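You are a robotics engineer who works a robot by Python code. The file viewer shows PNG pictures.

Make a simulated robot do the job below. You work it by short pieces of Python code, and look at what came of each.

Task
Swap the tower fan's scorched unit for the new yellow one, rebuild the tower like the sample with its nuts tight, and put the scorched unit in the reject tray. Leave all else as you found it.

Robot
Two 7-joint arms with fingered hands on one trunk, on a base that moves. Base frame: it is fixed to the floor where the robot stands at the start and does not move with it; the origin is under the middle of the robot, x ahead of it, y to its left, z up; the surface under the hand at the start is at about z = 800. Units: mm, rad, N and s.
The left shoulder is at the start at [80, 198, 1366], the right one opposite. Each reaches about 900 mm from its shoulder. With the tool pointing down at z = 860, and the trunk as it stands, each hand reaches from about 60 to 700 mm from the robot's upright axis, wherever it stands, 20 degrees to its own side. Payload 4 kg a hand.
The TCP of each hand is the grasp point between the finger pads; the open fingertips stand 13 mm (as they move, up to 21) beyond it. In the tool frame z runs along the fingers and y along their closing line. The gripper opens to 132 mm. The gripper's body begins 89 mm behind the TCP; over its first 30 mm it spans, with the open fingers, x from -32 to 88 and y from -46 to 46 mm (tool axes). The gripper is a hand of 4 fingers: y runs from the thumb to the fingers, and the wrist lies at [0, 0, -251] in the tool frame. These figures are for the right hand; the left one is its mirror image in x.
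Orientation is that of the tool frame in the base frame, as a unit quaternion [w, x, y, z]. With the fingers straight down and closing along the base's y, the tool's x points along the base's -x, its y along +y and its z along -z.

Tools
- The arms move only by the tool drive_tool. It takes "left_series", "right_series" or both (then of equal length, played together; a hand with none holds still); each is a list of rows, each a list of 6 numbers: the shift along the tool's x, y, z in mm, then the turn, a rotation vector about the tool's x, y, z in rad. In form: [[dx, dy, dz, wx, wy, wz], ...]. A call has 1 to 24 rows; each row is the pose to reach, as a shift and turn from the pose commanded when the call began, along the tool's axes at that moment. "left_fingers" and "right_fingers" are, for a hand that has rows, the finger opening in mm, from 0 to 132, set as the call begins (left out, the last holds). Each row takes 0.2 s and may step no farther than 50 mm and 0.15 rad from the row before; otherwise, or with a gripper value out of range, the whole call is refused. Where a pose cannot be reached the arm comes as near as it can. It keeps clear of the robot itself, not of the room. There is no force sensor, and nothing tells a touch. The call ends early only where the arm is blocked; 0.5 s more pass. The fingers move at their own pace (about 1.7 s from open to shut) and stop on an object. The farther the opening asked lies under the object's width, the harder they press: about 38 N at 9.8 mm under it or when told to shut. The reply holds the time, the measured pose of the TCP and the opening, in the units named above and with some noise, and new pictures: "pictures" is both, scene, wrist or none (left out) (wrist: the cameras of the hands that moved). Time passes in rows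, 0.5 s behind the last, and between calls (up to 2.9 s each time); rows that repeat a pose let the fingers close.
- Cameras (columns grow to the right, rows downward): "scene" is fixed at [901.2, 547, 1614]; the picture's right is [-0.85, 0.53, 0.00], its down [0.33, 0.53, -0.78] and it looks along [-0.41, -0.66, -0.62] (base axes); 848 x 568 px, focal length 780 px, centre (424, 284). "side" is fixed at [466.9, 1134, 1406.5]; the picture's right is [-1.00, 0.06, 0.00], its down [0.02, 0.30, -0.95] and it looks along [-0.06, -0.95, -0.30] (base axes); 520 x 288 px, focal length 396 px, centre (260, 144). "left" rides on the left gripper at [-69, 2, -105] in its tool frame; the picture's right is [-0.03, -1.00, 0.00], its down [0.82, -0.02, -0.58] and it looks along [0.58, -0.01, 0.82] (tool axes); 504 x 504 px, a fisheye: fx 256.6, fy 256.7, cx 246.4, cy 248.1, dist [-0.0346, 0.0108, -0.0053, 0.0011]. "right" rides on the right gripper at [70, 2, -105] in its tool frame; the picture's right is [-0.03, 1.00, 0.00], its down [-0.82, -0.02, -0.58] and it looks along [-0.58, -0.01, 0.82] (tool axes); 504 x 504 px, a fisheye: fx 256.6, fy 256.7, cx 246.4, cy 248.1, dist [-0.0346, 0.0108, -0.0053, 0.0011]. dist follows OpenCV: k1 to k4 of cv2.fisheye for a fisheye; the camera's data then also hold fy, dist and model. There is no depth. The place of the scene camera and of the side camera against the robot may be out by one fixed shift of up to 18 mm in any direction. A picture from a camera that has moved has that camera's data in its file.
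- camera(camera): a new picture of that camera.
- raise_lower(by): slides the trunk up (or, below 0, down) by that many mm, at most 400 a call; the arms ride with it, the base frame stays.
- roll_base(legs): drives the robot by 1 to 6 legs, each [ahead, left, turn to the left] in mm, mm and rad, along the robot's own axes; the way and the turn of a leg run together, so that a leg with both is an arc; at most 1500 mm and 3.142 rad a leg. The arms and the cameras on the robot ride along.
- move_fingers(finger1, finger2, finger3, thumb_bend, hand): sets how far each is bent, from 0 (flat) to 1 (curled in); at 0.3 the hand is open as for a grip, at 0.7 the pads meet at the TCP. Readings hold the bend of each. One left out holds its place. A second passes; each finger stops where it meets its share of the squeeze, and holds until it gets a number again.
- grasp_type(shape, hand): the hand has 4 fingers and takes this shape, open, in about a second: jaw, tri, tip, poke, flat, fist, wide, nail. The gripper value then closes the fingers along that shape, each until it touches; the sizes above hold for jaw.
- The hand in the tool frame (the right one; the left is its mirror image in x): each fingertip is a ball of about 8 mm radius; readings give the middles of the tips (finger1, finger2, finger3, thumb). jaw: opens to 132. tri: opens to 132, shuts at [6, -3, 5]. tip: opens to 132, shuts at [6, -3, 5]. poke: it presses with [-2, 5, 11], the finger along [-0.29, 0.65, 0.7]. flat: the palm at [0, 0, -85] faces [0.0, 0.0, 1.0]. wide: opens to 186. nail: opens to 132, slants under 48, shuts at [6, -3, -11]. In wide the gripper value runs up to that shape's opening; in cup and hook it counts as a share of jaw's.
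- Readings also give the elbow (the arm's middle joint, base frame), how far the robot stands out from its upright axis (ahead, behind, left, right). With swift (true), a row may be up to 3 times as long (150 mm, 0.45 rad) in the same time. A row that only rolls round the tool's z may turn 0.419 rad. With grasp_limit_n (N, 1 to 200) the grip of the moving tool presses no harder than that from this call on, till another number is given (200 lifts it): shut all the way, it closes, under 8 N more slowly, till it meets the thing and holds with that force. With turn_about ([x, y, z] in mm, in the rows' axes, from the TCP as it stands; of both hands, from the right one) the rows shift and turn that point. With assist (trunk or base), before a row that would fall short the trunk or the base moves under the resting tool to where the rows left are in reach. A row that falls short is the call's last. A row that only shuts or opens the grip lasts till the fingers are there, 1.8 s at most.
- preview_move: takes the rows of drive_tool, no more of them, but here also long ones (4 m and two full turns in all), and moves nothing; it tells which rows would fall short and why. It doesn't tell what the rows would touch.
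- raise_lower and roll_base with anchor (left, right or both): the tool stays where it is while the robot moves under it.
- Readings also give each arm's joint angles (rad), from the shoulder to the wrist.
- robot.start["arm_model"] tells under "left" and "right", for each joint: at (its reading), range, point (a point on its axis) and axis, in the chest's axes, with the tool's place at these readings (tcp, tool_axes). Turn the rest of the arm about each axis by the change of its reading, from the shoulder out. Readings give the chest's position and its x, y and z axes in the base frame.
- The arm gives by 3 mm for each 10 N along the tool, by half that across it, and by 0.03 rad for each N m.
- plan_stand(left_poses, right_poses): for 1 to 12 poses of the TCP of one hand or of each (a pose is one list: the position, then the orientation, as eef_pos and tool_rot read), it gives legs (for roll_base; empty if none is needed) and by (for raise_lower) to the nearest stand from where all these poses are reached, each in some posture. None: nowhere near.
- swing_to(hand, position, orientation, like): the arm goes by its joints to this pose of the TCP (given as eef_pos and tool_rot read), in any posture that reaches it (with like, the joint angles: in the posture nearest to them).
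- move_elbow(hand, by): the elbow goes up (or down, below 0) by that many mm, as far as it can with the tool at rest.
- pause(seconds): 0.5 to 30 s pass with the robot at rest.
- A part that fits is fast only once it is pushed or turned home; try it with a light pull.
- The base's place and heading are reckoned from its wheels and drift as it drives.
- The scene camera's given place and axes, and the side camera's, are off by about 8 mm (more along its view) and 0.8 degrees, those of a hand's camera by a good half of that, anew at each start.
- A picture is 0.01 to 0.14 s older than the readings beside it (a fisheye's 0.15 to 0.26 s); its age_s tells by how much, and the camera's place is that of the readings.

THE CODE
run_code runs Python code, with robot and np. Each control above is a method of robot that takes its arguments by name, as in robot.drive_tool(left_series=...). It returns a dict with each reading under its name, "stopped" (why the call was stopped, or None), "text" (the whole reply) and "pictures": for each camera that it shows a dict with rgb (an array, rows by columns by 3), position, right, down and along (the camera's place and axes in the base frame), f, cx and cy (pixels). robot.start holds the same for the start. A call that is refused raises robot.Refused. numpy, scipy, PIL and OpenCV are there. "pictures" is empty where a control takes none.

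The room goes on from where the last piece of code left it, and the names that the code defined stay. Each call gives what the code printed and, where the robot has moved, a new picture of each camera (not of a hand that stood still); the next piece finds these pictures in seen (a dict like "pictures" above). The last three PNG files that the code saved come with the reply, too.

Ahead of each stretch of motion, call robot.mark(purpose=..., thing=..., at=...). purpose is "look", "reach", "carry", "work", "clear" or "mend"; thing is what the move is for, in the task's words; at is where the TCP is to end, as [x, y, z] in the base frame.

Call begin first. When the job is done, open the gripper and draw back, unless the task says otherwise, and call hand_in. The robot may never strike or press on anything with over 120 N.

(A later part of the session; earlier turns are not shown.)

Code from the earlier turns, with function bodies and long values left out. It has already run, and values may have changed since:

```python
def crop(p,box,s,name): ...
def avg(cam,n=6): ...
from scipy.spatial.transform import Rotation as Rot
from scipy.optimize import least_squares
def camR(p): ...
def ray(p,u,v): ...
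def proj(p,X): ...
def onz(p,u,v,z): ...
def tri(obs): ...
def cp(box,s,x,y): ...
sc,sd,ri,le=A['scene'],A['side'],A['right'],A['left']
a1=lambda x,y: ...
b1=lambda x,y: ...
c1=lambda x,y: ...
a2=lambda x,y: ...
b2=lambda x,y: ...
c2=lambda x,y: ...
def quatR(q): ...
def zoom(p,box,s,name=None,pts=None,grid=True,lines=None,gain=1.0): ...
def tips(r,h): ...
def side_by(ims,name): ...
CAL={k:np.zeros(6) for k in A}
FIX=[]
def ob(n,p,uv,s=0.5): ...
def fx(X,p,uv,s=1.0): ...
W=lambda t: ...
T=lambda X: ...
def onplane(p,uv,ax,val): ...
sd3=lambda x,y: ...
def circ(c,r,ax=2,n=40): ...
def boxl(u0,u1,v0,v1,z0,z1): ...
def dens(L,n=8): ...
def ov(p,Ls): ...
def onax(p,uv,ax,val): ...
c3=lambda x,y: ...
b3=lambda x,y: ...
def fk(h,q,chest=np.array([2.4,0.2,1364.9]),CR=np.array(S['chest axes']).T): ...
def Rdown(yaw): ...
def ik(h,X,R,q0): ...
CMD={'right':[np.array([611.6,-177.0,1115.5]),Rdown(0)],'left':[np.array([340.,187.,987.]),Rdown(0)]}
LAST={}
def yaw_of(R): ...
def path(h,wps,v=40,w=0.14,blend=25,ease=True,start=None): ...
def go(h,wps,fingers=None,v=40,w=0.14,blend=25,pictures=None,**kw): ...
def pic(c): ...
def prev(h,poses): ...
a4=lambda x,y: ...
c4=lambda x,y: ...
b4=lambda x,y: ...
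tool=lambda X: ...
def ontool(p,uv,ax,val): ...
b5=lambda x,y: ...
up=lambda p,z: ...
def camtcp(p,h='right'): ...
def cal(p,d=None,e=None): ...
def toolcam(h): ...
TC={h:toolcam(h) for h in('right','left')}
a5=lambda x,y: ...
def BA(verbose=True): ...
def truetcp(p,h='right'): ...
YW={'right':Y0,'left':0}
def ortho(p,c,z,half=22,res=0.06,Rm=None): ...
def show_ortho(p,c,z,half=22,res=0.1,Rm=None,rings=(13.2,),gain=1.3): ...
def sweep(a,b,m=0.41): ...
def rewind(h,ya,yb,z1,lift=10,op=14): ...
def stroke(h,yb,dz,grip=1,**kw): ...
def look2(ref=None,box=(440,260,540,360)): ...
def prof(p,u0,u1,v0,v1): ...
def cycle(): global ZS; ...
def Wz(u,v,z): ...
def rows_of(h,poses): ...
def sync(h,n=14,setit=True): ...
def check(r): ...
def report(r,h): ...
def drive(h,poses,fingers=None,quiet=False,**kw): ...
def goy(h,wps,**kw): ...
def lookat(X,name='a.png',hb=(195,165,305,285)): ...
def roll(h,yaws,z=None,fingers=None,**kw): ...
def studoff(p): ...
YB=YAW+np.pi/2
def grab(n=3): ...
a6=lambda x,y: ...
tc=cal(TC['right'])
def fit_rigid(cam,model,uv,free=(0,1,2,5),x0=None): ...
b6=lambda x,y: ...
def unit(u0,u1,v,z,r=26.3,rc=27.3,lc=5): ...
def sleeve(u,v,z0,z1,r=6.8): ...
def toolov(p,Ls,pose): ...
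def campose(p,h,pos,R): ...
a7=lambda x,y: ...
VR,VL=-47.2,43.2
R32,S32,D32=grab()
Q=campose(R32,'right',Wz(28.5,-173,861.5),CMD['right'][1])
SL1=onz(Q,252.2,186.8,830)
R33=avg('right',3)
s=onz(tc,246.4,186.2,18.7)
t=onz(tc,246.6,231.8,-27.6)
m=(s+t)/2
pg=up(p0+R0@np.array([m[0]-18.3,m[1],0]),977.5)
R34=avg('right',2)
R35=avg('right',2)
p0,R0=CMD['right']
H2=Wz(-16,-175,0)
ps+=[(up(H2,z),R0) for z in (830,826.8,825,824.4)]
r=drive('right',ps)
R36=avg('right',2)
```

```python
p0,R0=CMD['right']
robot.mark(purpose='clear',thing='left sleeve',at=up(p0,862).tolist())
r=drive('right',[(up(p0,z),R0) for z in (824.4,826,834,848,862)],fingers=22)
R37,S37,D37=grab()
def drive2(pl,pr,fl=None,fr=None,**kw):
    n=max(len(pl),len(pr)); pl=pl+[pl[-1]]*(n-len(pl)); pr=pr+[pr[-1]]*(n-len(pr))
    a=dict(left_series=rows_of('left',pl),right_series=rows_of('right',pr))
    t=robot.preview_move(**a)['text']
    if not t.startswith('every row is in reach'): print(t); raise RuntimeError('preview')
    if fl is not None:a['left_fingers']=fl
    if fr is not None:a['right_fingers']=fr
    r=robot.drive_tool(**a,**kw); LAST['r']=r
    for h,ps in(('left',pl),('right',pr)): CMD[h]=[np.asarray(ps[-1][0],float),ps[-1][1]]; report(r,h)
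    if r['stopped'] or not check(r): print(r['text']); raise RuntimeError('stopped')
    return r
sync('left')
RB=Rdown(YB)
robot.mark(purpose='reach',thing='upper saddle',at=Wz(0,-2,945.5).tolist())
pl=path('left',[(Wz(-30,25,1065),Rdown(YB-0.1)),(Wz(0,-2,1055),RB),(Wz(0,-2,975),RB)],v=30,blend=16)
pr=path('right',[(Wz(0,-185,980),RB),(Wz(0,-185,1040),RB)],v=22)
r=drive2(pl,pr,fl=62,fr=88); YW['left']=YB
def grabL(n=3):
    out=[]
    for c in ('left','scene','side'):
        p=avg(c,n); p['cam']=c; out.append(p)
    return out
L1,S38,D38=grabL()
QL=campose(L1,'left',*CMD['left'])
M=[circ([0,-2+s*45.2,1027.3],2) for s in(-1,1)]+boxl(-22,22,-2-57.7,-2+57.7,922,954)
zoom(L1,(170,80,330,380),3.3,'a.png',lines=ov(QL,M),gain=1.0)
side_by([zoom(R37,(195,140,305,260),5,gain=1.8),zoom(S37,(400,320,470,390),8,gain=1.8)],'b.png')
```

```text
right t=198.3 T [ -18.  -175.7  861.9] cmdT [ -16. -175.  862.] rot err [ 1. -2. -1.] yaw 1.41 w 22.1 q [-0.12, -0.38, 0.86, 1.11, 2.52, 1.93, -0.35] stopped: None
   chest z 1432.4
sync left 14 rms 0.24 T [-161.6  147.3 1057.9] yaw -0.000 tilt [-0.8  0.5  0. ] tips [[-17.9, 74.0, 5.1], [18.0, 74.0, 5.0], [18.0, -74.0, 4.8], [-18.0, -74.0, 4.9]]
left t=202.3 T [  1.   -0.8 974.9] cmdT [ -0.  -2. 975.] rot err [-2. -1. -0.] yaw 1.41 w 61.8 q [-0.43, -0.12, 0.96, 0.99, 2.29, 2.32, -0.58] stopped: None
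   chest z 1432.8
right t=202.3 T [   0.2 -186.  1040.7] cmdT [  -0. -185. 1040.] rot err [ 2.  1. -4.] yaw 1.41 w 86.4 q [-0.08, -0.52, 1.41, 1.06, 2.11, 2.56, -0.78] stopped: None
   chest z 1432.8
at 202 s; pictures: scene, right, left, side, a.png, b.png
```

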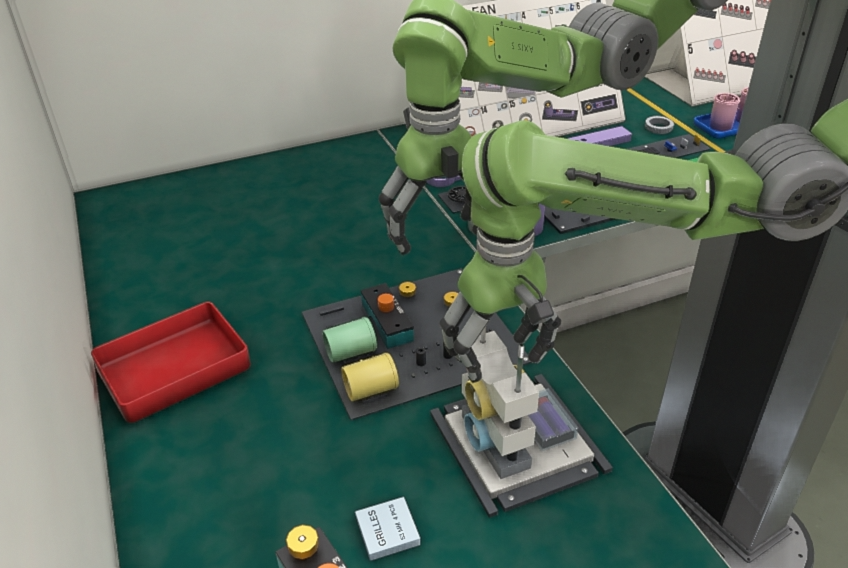

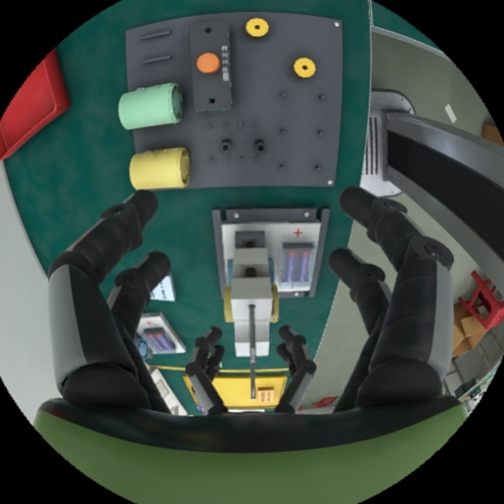

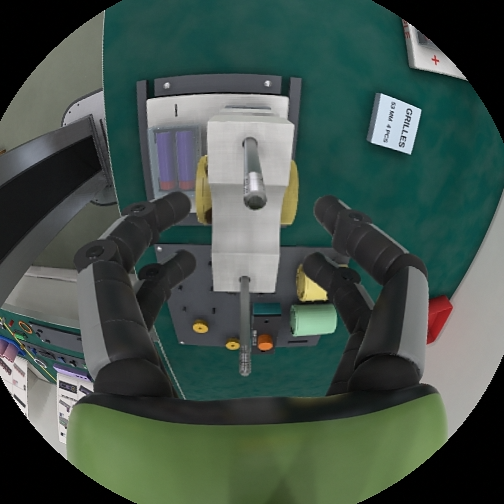

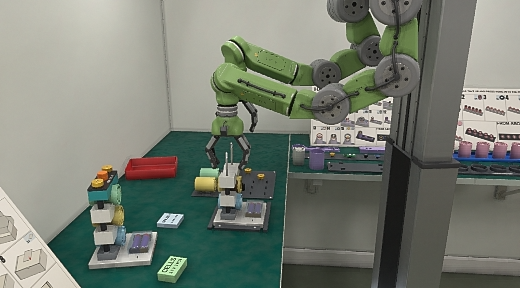

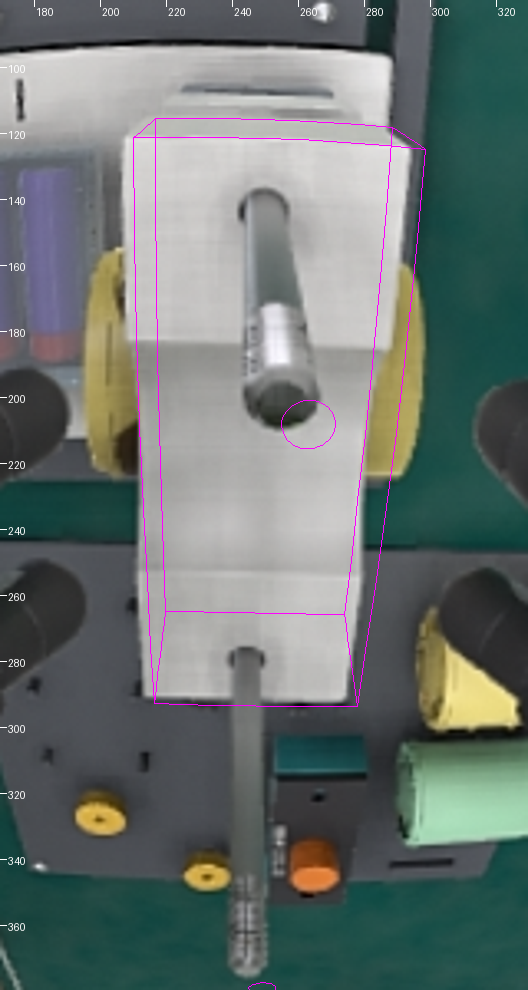

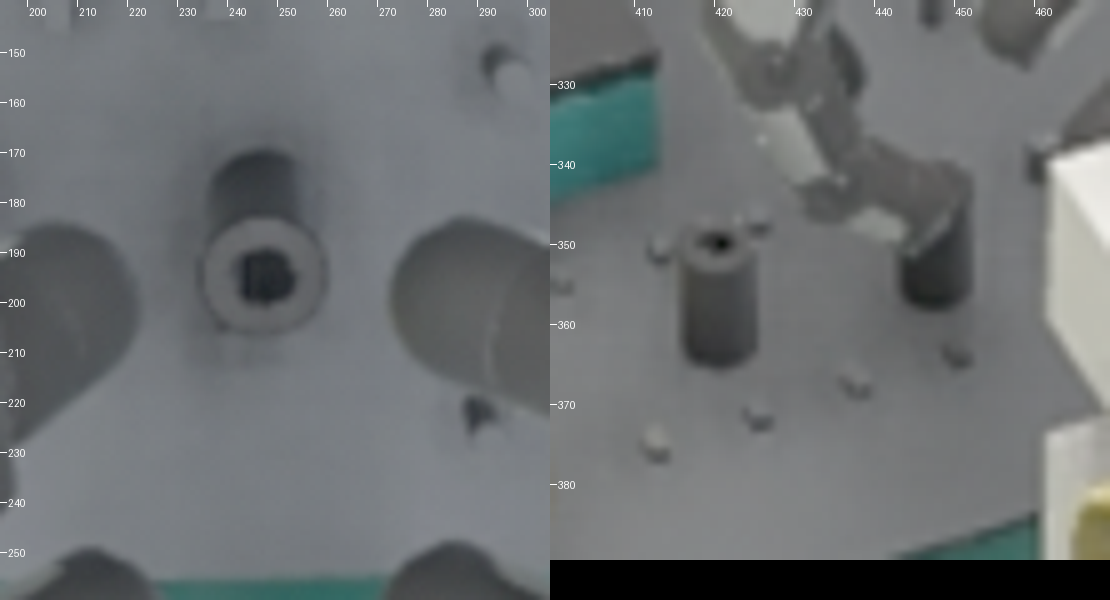

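```python
tl=cal(TC['left']); tipsL=np.array([[-18,39,5],[-18,-39,5],[18,39,5],[18,-39,5]],float); uvL=[(174.4,207),(329,210),(182,263),(316.3,265.3)]
print(proj(tl,tipsL))
for X,uv in zip(tipsL,uvL): fx(X,TC['left'],uv,0.8)
a8=lambda x,y:cp((170,80),3.3,x,y)
def refit(h,extra=[]):
    F=[f for f in FIX if f[1] is TC[h]]; d0=CAL[h].copy()
    def res(d): q=cal(TC[h],d,np.zeros(6)); return np.concatenate([((proj(q,f[0])-f[2:4])/f[4]) for f in F]+[(d-d0)/np.array([1.5,1.5,1.5,.002,.002,.002])])
    s=least_squares(res,d0); print(d0[:3],s.x[:3],np.degrees(s.x[3:]).round(2).tolist(),s.fun[:-6].round(1)); return s.x
CAL['left']=refit('left'); tl=cal(TC['left'])
# left tool frame here: x=-v, y=-u
SM=[[-57.7,22,0],[-57.7,-22,0],[57.7,22,0],[57.7,-22,0],[-45.2,0,0],[45.2,0,0]]
x,res=fit_rigid(tl,SM,[a8(123,138),a8(412,149),a8(143,698),a8(346,701),a8(264,212),a8(247,659)],x0=[0,0,21,0,0,0]); print(x[:3],x[3:]*1000,res)
print(onz(tl,*a8(281,404),x[2]-73.3),onz(tl,*a8(248,969),x[2]-73.3))
```

```text
[[174.4 205.6]
 [328.4 209.9]
 [181.8 262.3]
 [316.1 265. ]]
[-3.1 -0.8 -4.6] [-3.2 -1.1 -4.5] [0.2, 0.47, -0.12] [-0.1  0.7 -0.  -0.1  0.  -0.1  0.2  0.8  0.1 -1.1 -0.4  0.4  0.  -0.2  0.1  0.2]
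[-0.1  2.3 22.9] [0.  0.  5.1] [-0.1 -0.4 -0.1 -0.4  0.3 -0.1 -0.2  0.3  0.2  0.9 -0.1 -0.3]
[-46.2   2.1 -50.4] [ 41.6   2.4 -50.4]
at 202 s; pictures: none, as the robot has not moved
```

```python
p0,R0=CMD['left']; pg=up(p0+R0@np.array([-0.3,2.0,0]),945.0); print(T(pg))
r=go('left',[(up(pg,965),R0),(pg,R0)],v=12,blend=4)
r=drive('left',[(pg,R0)]*2,fingers=0,grasp_limit_n=18); print(r['left_fingertips'])
GSD=[pg.copy(),R0.copy()]
L2,S39,D39=grabL()
zoom(L2,(160,80,340,400),3,'a.png')
side_by([zoom(S39,(440,290,570,440),6,gain=1.3),zoom(D39,(200,125,260,205),11,gain=1.3)],'b.png')
```

```text
[ -2.   -1.7 945. ]
left t=203.6 T [ -1.   -2.1 944.7] cmdT [ -2.   -1.7 945. ] rot err [-1.  2. -0.] yaw 1.41 w 61.8 q [-0.43, -0.09, 0.87, 1.0, 2.36, 2.22, -0.51] stopped: None
   chest z 1432.8
left t=205.5 T [ -1.1  -2.  944.6] cmdT [ -2.   -1.7 945. ] rot err [-2. -1. -0.] yaw 1.41 w 38.5 q [-0.43, -0.1, 0.87, 1.0, 2.36, 2.21, -0.51] stopped: None
   chest z 1432.8
[[-17.8, 28.2, 4.4], [18.5, 27.9, 4.7], [18.2, -25.7, 5.8], [-18.0, -26.4, 5.3]]
at 206 s; pictures: scene, left, side, a.png, b.png
```

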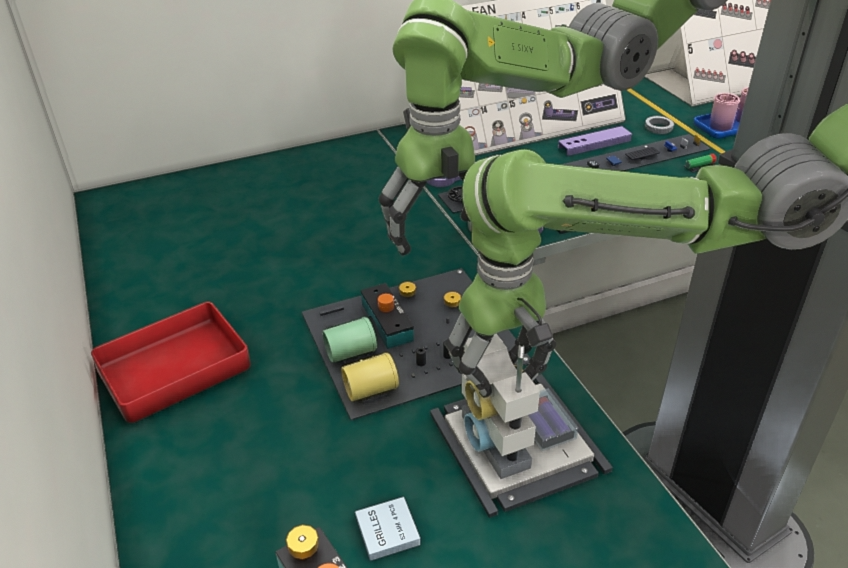

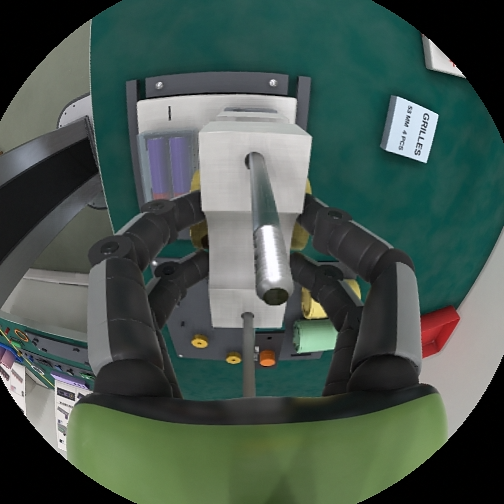

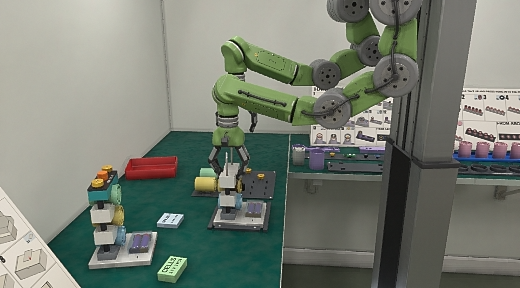

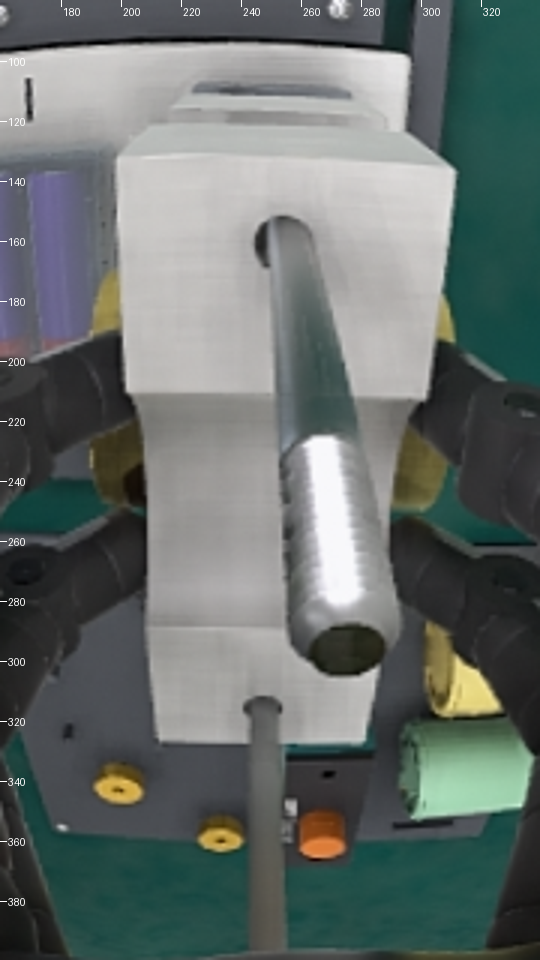

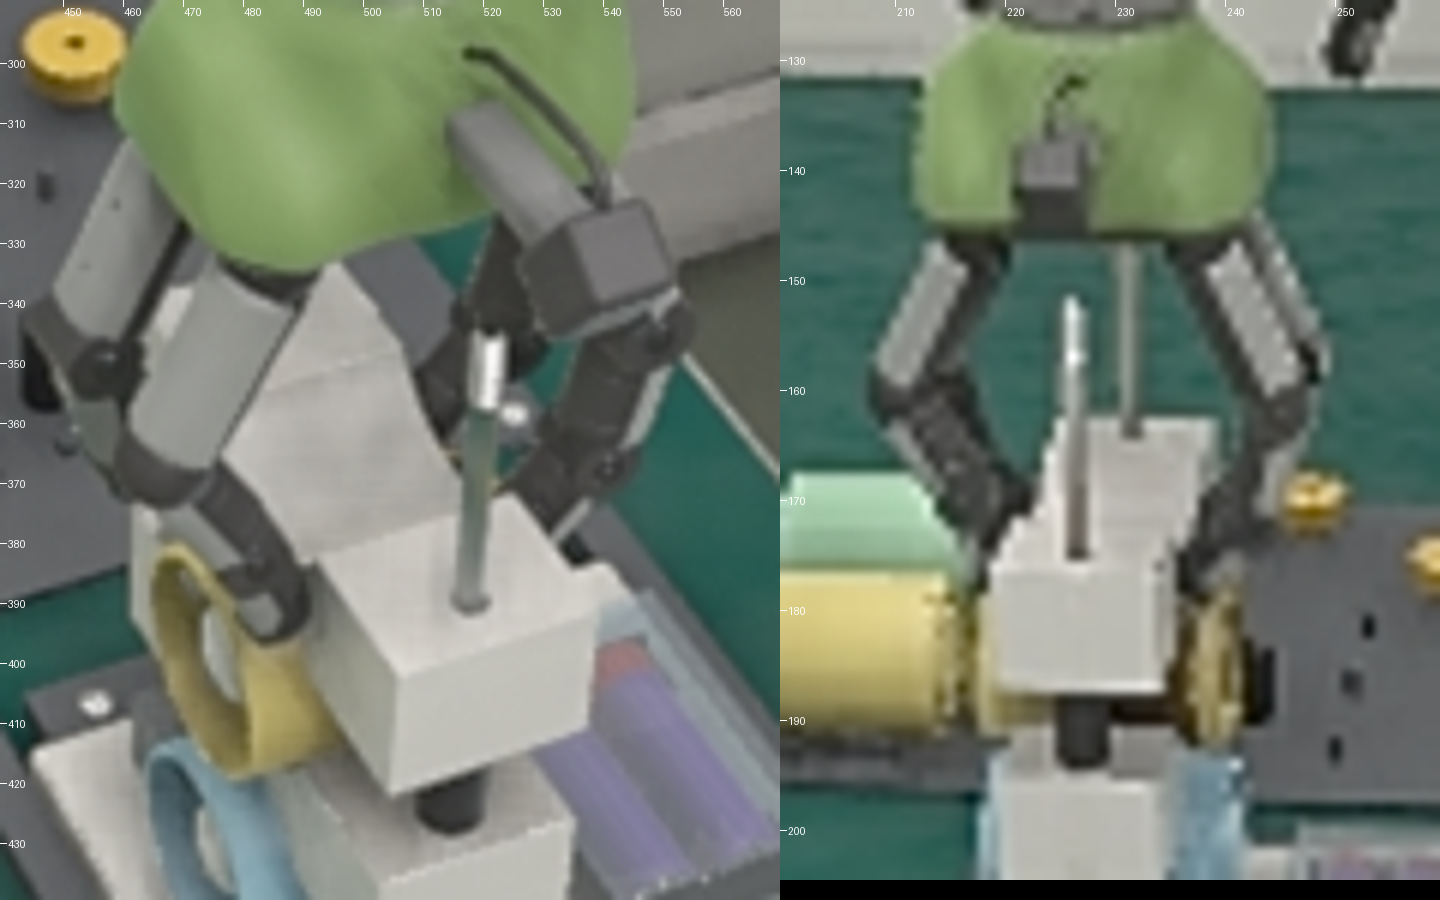

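```python
HOLD=Wz(-40,185,1062)
robot.mark(purpose='carry',thing='upper saddle',at=HOLD.tolist())
p0,R0=CMD['left']; p1=Wz(-1.0,-1.7,0); GSD[0]=up(p1,945)
r=drive('left',[(up(p1,z),R0) for z in (947,952,961,974,990,1006,1021,1033,1041,1044)])
L3,S40,D40=grabL(); R40=avg('right',3);R40['cam']='right'
zoom(L3,(160,80,340,400),3,'a.png')
side_by([zoom(S40,(440,250,570,440),5,gain=1.3),zoom(R40,(205,290,300,420),7,gain=1.3)],'b.png')
```

```text
left t=207.8 T [  -0.3   -2.  1043.9] cmdT [  -1.    -1.7 1044. ] rot err [-2. -1. -1.] yaw 1.41 w 38.5 q [-0.43, -0.16, 1.2, 0.92, 2.11, 2.57, -0.76] stopped: None
   chest z 1432.8
at 208 s; pictures: scene, left, side, a.png, b.png
```

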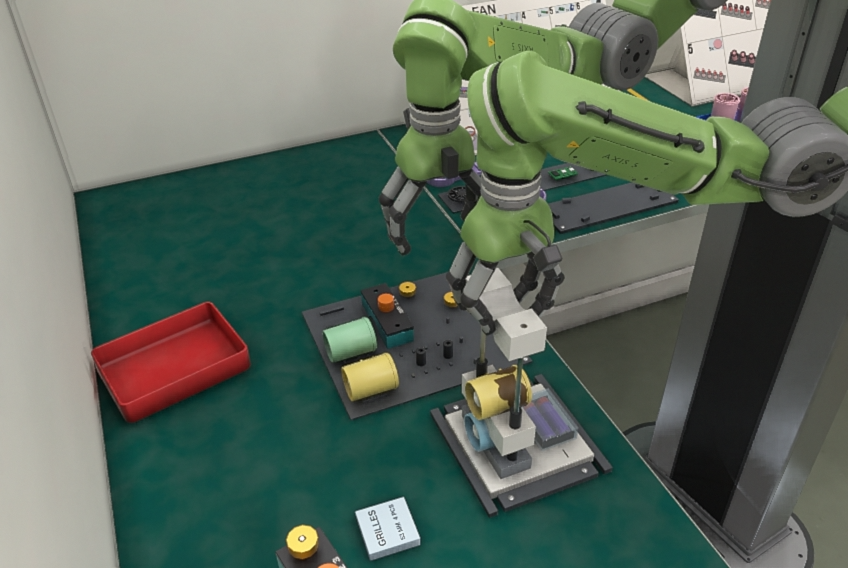

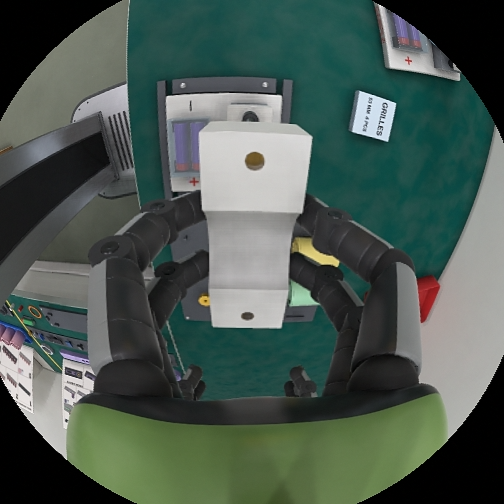

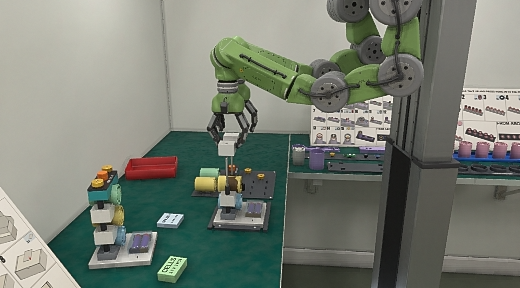

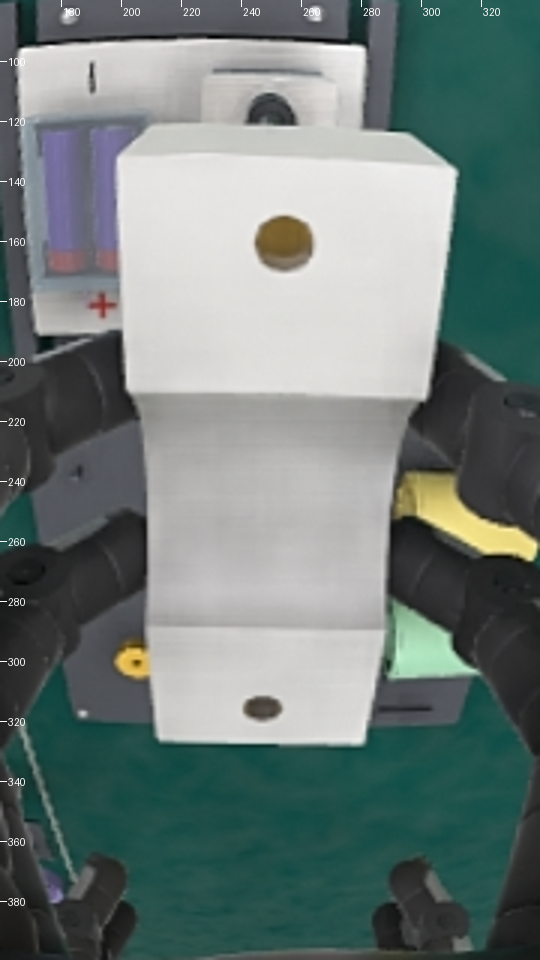

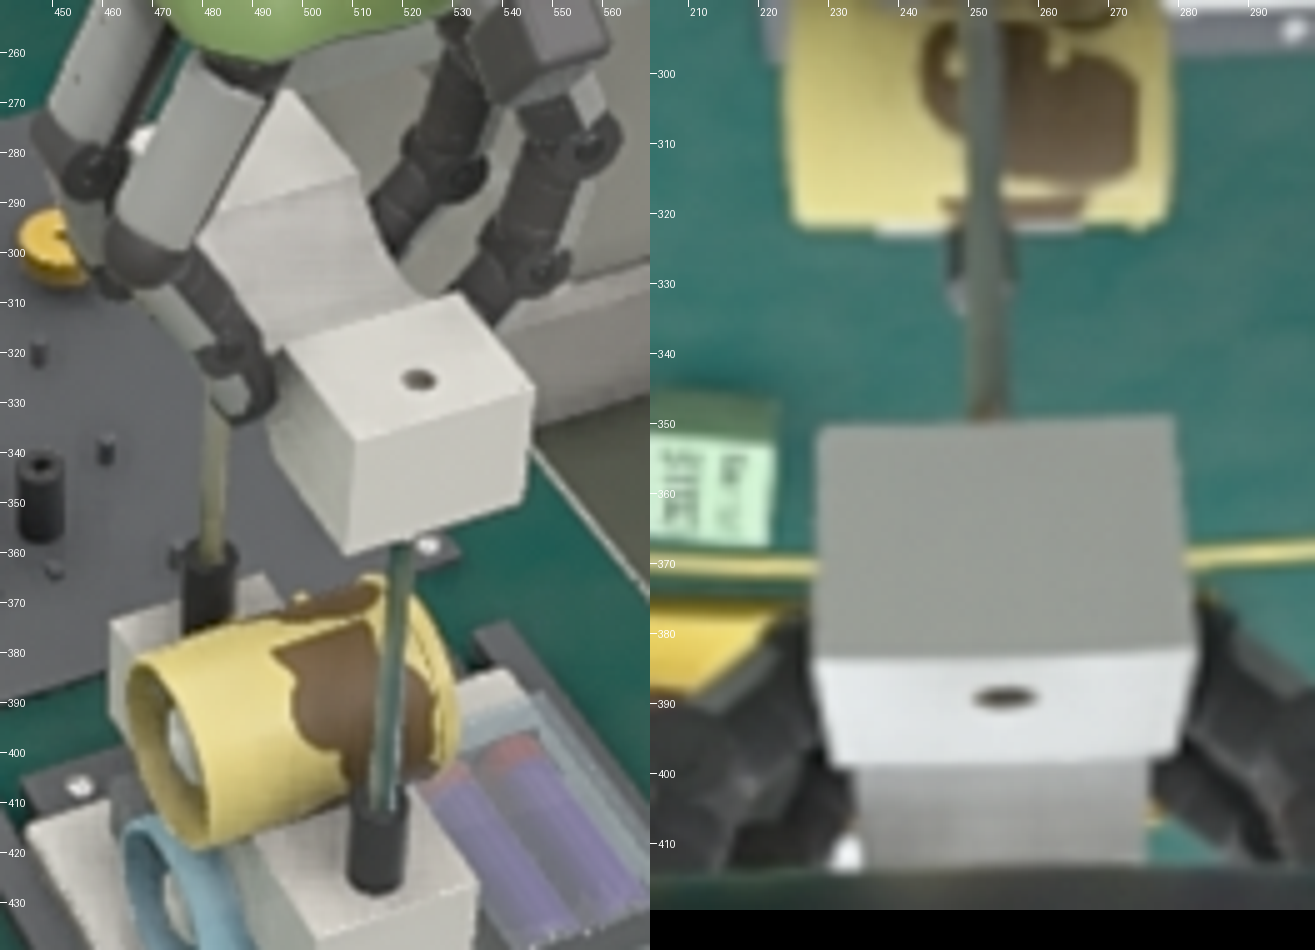

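```python
p0,R0=CMD['left']
pl=[(up(p0,z),R0) for z in (1049,1058)]
pl+=path('left',[(up(p0,1072),R0),(Wz(-15,80,1072),R0),(HOLD,R0)],v=32,blend=10,start=pl[-1])
robot.mark(purpose='reach',thing='scorched unit',at=Wz(0,-2,925).tolist())
pr=[tuple(CMD['right'])]*4+path('right',[(Wz(0,-30,1050),RB),(Wz(0,-2.2,1030),RB),(Wz(0,-2.2,960),RB)],v=30,blend=14)
r=drive2(pl,pr)
R41,S41,D41=grab(); L4=avg('left',3);L4['cam']='left'
Q=campose(R41,'right',*CMD['right'])
M=unit(-33.5,33.5,-2,908.3,25,26,4)+[circ([0,-2+s*45.2,1027.3],2) for s in(-1,1)]+[circ([0,-2+s*45.2,922],7) for s in(-1,1)]+boxl(-22,22,-2-57.7,-2+57.7,863,895)
zoom(R41,(160,80,340,400),3.2,'a.png',lines=ov(Q,M))
```

```text
left t=211.9 T [ -40.1  183.5 1060.7] cmdT [ -40.  185. 1062.] rot err [-3.  0. -0.] yaw 1.41 w 38.3 q [0.02, -0.48, 1.54, 0.89, 2.12, 2.55, -1.2] stopped: None
   chest z 1432.8
right t=211.9 T [  1.1  -3.1 959.1] cmdT [  0.   -2.2 960. ] rot err [ 0.  0. -1.] yaw 1.41 w 86.4 q [-0.49, -0.04, 0.88, 0.96, 2.34, 2.25, -0.16] stopped: None
   chest z 1432.8
at 212 s; pictures: scene, right, left, side, a.png
```

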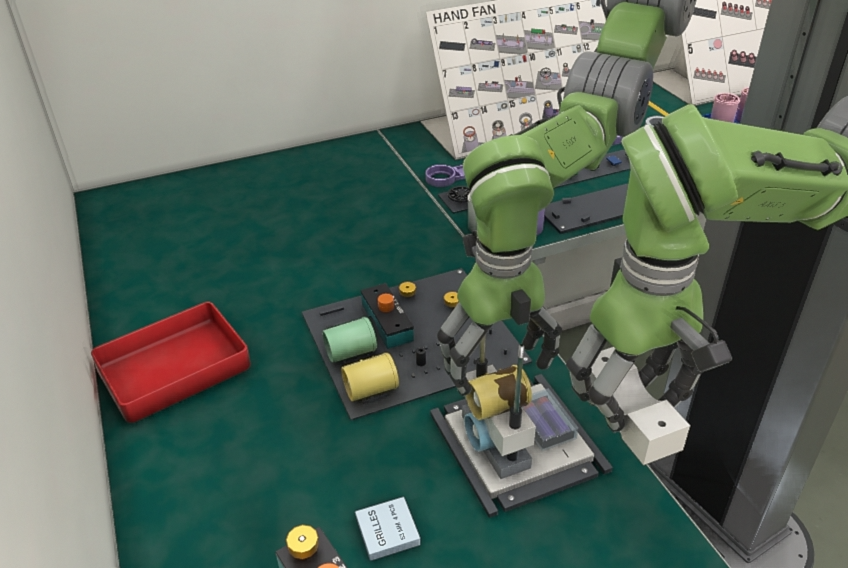

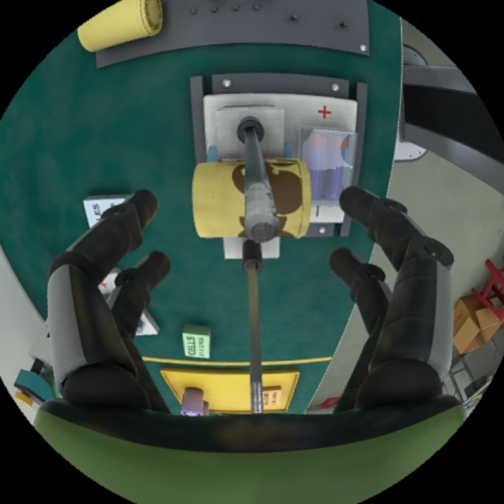

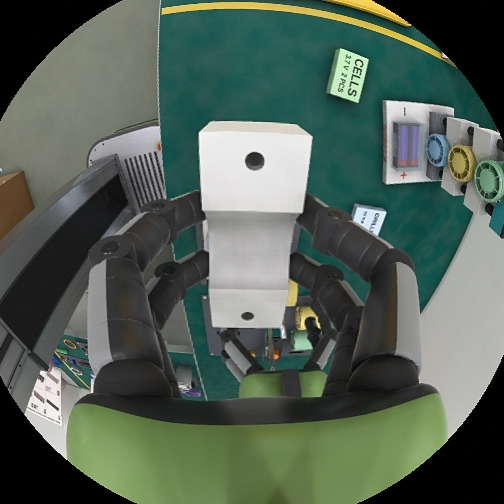

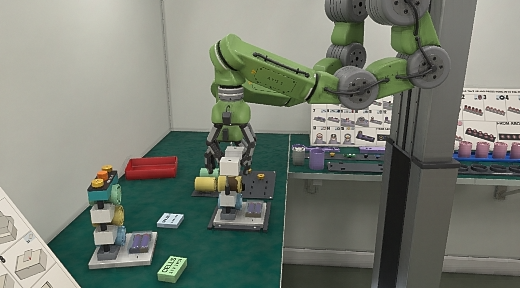

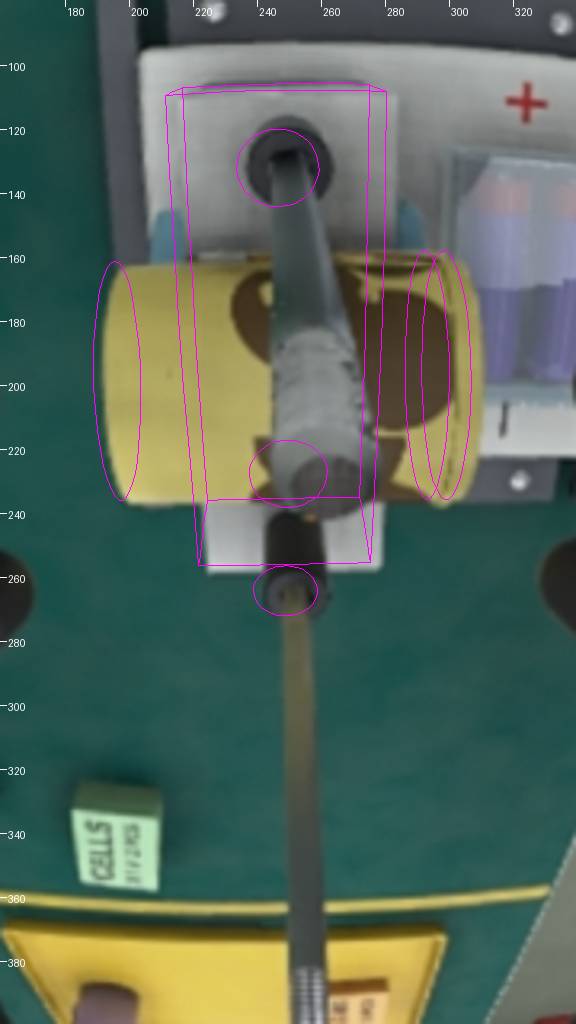

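```python
print(onz(tc,262.5,231.8,-68),onz(tc,250.3,131.5,37.3))
p0,R0=CMD['right']; pg=up(p0+R0@np.array([-0.4,1.7,0]),925.5); print(T(pg))
r=go('right',[(up(pg,948),R0),(pg,R0)],v=12,blend=4)
r=drive('right',[(pg,R0)]*2,fingers=0,grasp_limit_n=14); print(r['right_fingertips'])
GY=[pg.copy(),R0.copy()]
R42,S42,D42=grab()
side_by([zoom(R42,(150,100,350,340),3.5),zoom(S42,(440,300,570,440),6,gain=1.3)],'a.png')
# reach to the tray
def Rtilt(yaw,tilt): return Rdown(yaw)@Rot.from_euler('y',tilt).as_matrix()
SCc=cal(sc); tr=np.array([onz(SCc,*cp((80,290),5,*q),838) for q in [(648,52),(842,290),(205,582),(50,303)]]); print(tr,tr.mean(0))
RIc=cal(ri); print(tri([(SCc,*cp((80,290),5,842,290)),(RIc,169,190)]),tri([(SCc,*cp((80,290),5,205,582)),(RIc,191.5,278.5)]))
```

```text
[ 44.6   2.1 -68. ] [45.4  2.1 37.3]
[ -1.7  -1.8 925.5]
right t=213.2 T [ -0.6  -2.7 924.8] cmdT [ -1.7  -1.8 925.5] rot err [ 0.  0. -1.] yaw 1.41 w 86.4 q [-0.49, -0.01, 0.78, 0.96, 2.41, 2.12, -0.08] stopped: None
   chest z 1432.8
right t=215.1 T [ -0.6  -2.8 924.9] cmdT [ -1.7  -1.8 925.5] rot err [ 0.  0. -1.] yaw 1.41 w 62.7 q [-0.49, -0.02, 0.78, 0.96, 2.41, 2.12, -0.08] stopped: None
   chest z 1432.8
[[19.2, 37.7, 4.9], [-18.1, 38.2, 4.7], [-17.8, -40.0, 5.2], [18.9, -40.0, 5.2]]
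[[ 699.4 -442.6  838. ]
 [ 688.8 -306.3  838. ]
 [ 877.7 -291.7  838. ]
 [ 887.  -427.7  838. ]] [ 788.2 -367.1  838. ]
(array([ 688.8, -303.9,  839.5]), [0.7, 0.7]) (array([ 877.7, -291.8,  837.9]), [0.0, 0.0])
at 215 s; pictures: scene, right, side, a.png
```

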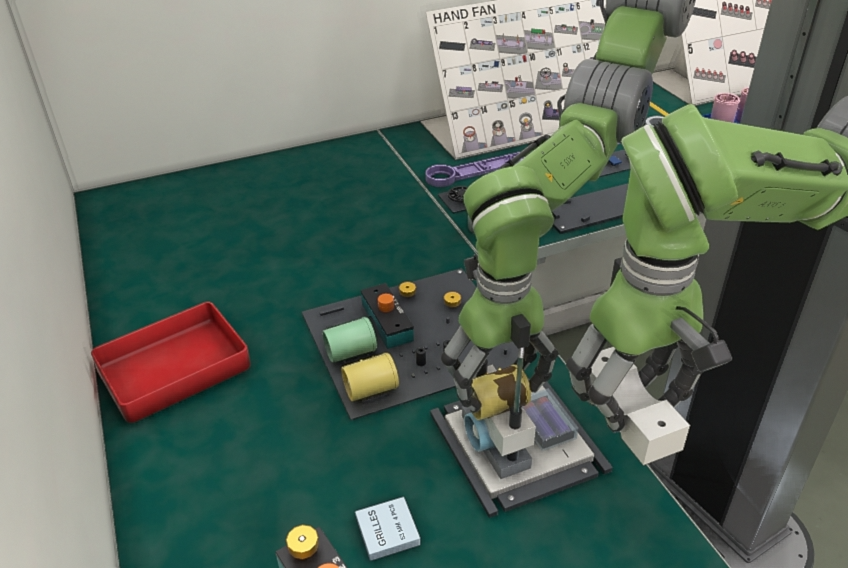

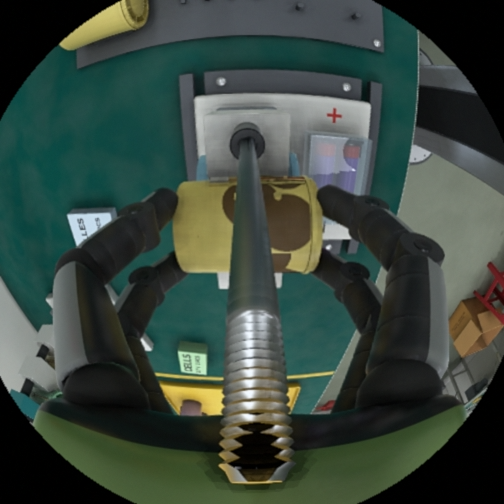

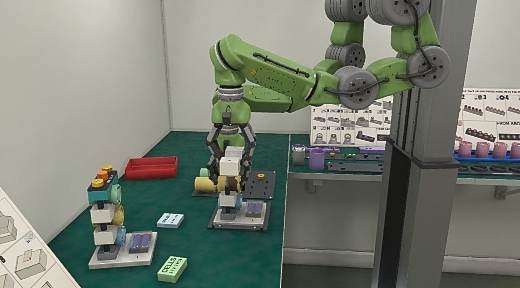

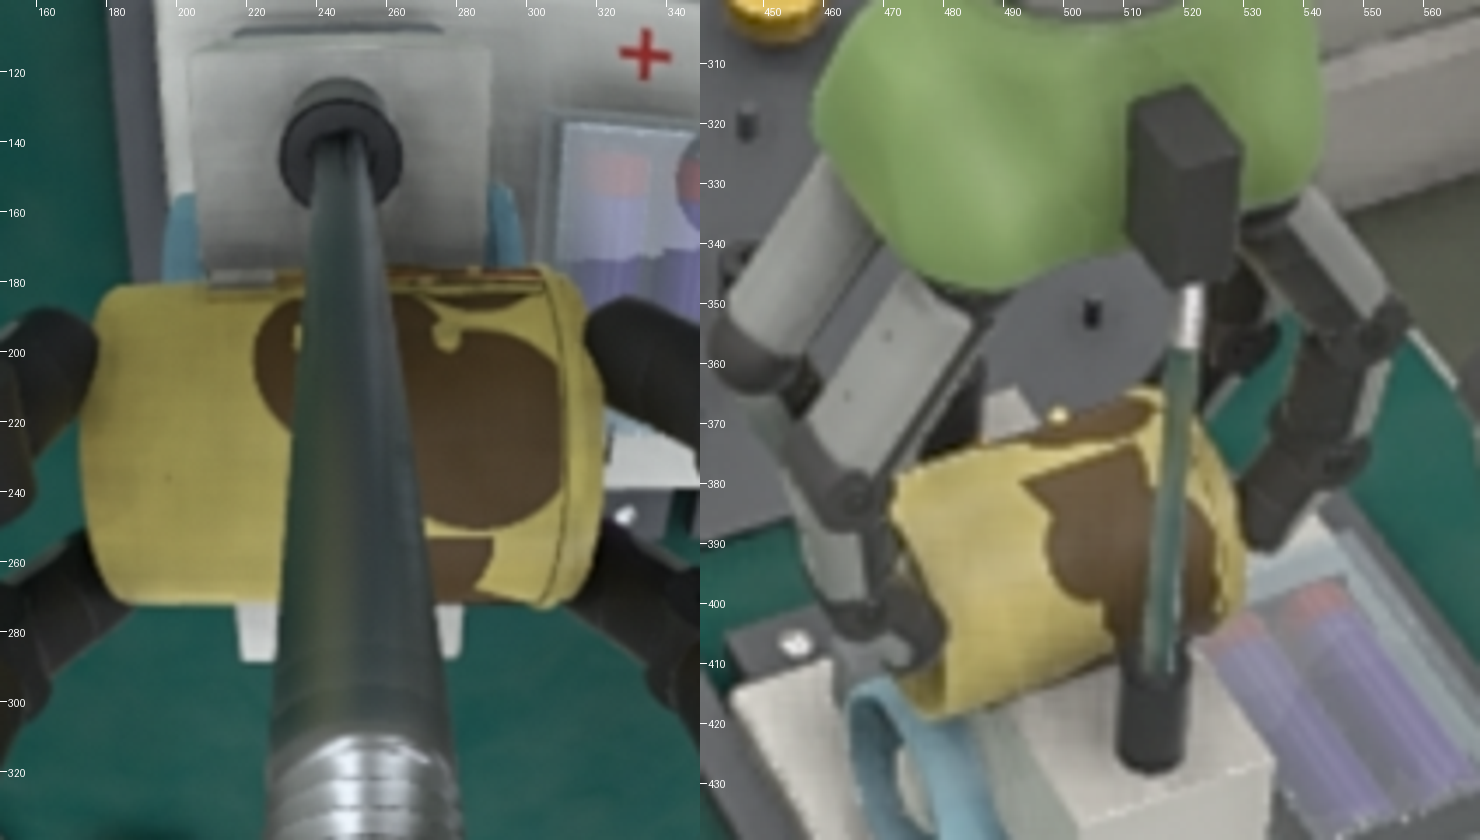

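```python
UT=np.array([748,-370,829.])
qn=np.array(LAST['r']['right_joint angles']); cz=LAST['r']['chest position'][2]
for tilt in (20,25,30,35):
    Rt=Rtilt(0.08,-np.radians(tilt)); X=UT-Rt[:,2]*16.5
    out=[]
    for dz in (60,100,140,180):
        q,e=ik('right',X-[0,0,cz-dz-1364.9],Rt,np.array([0.25,1.0,0.2,0.3,2.3,2.0,0.9])); out.append((dz,round(float(e),1),q.round(2).tolist()))
    print(tilt,X); [print('   ',o) for o in out]
```

```text
20 [ 742.4 -370.5  844.5]
    (60, 33.8, [0.27, 1.0, -0.21, 0.59, 2.86, 1.21, 0.88])
    (100, 18.0, [0.28, 1.03, -0.21, 0.64, 2.86, 1.32, 0.82])
    (140, 3.2, [0.3, 1.07, -0.2, 0.66, 2.86, 1.43, 0.76])
    (180, 0.0, [0.3, 0.91, 0.18, 0.53, 2.82, 1.54, 0.72])
25 [ 741.  -370.6  844. ]
    (60, 37.4, [0.27, 0.91, -0.21, 0.74, 2.86, 1.21, 0.9])
    (100, 22.9, [0.29, 0.92, -0.21, 0.84, 2.86, 1.34, 0.82])
    (140, 8.9, [0.3, 0.93, -0.21, 0.91, 2.86, 1.47, 0.75])
    (180, 0.0, [0.32, 0.77, 0.22, 0.7, 2.86, 1.54, 0.71])
30 [ 739.8 -370.7  843.3]
    (60, 45.5, [0.26, 0.82, -0.21, 0.87, 2.86, 1.18, 0.92])
    (100, 32.5, [0.28, 0.82, -0.21, 0.99, 2.86, 1.33, 0.84])
    (140, 19.6, [0.3, 0.84, -0.21, 1.08, 2.86, 1.46, 0.77])
    (180, 6.8, [0.32, 0.86, -0.2, 1.14, 2.86, 1.57, 0.71])
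35 [ 738.6 -370.8  842.5]
    (60, 55.6, [0.25, 0.75, -0.21, 0.97, 2.86, 1.13, 0.97])
    (100, 44.2, [0.27, 0.75, -0.21, 1.1, 2.86, 1.29, 0.88])
    (140, 32.3, [0.29, 0.76, -0.21, 1.2, 2.86, 1.42, 0.8])
    (180, 20.3, [0.31, 0.78, -0.21, 1.27, 2.86, 1.54, 0.74])
at 215 s; pictures: none, as the robot has not moved
```

```python
Rt=Rtilt(0.08,-np.radians(18)); XT=np.array([745,-370,829.])-Rt[:,2]*16.5; DZ=178
robot.mark(purpose='carry',thing='scorched unit',at=XT.tolist())
p0,R0=CMD['right']
ps=[(p0+[0,0,d],R0) for d in (2,8,18,32)]
top=XT+[0,0,DZ+12]
ps+=path('right',[(up(p0,975),R0),(Wz(105,-2,1010),R0),(Wz(200,-160,1035),Rtilt(0.85,-0.12)),(top,Rt)],v=40,blend=18,start=ps[-1]); print(len(ps))
for p,R in ps[3:10]: print(T(p),round(yaw_of(R),2))
prev('right',ps); prev('right',[(top-[0,0,14],Rt)])
```

```text
20
[ -1.7  -1.8 957.5] 1.41
[  3.1  -1.8 972.6] 1.41
[ 34.2  -1.9 986.8] 1.41
[ 69.1  -1.9 998.2] 1.41
[ 103.    -5.9 1009.2] 1.41
[ 123.8  -33.3 1014.9] 1.3
[ 142.6  -64.5 1019.9] 1.19
every row is in reach
right fingertips at the last pose, as now bent (base frame): [[721.0, -334.0, 1025.0], [755.0, -331.0, 1036.0], [762.0, -409.0, 1036.0], [727.0, -411.0, 1024.0]]
every row is in reach
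right fingertips at the last pose, as now bent (base frame): [[721.0, -334.0, 1011.0], [755.0, -331.0, 1022.0], [762.0, -409.0, 1022.0], [727.0, -411.0, 1010.0]]
at 215 s; pictures: scene, side
```

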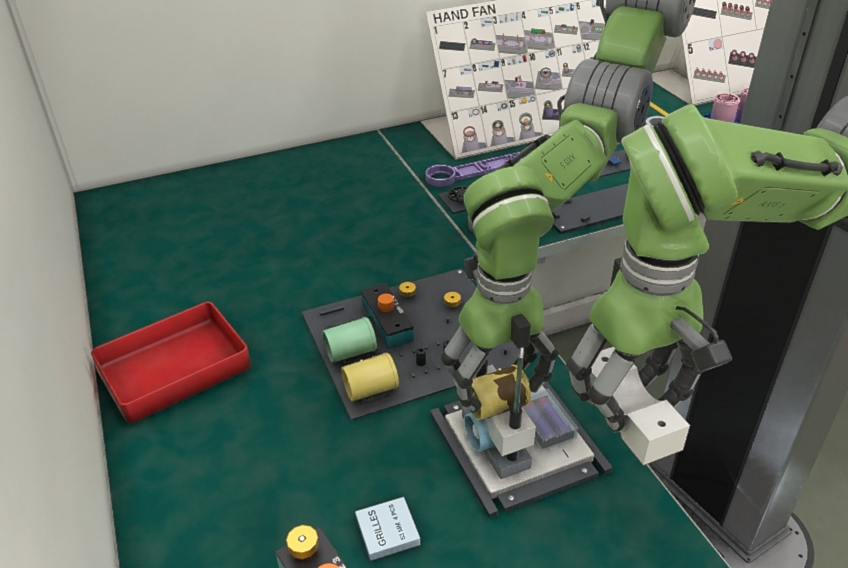

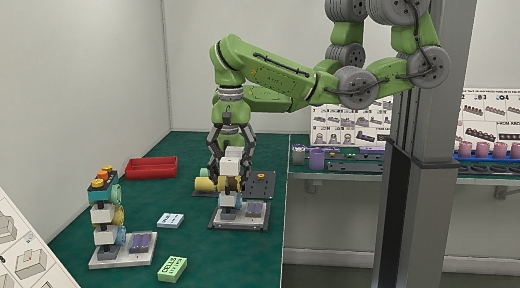

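```python
r=drive('right',ps)
cz0=r['chest position'][2]
r=robot.raise_lower(by=-DZ); LAST['r']=r; check(r); print(r['chest position'],r['stopped'],r['right_eef_pos'],r['left_eef_pos'])
sync('right');sync('left')
R43,S43,D43=grab()
side_by([zoom(R43,(100,60,400,360),2.5),zoom(S43,(80,230,280,430),3.7,gain=1.3)],'a.png')
```

```text
right t=220.1 T [ 322.9 -340.3 1036.3] cmdT [ 321.  -341.  1034.7] rot err [-6. -4. -2.] yaw 0.08 w 62.6 q [0.3, 0.91, 0.18, 0.57, 2.76, 1.63, 0.7] stopped: None
   chest z 1432.4
[2.8, -1.5, 1256.5] None [740.7, -370.6, 858.1] [465.4, 204.9, 884.8]
sync right 14 rms 0.27 T [ 321.6 -341.1  859.3] yaw 0.080 tilt [  24.1 -313.5   -0.2] tips [[18.0, 37.9, 5.0], [-18.0, 38.1, 5.0], [-17.9, -40.0, 4.9], [18.9, -40.0, 5.0]]
sync left 14 rms 0.27 T [-40.1 185.  885.8] yaw 1.414 tilt [-0.2  0.1 -0. ] tips [[-18.0, 27.0, 4.9], [18.1, 27.1, 5.0], [18.2, -27.0, 5.0], [-17.8, -27.0, 4.9]]
at 223 s; pictures: scene, right, left, side, a.png
```

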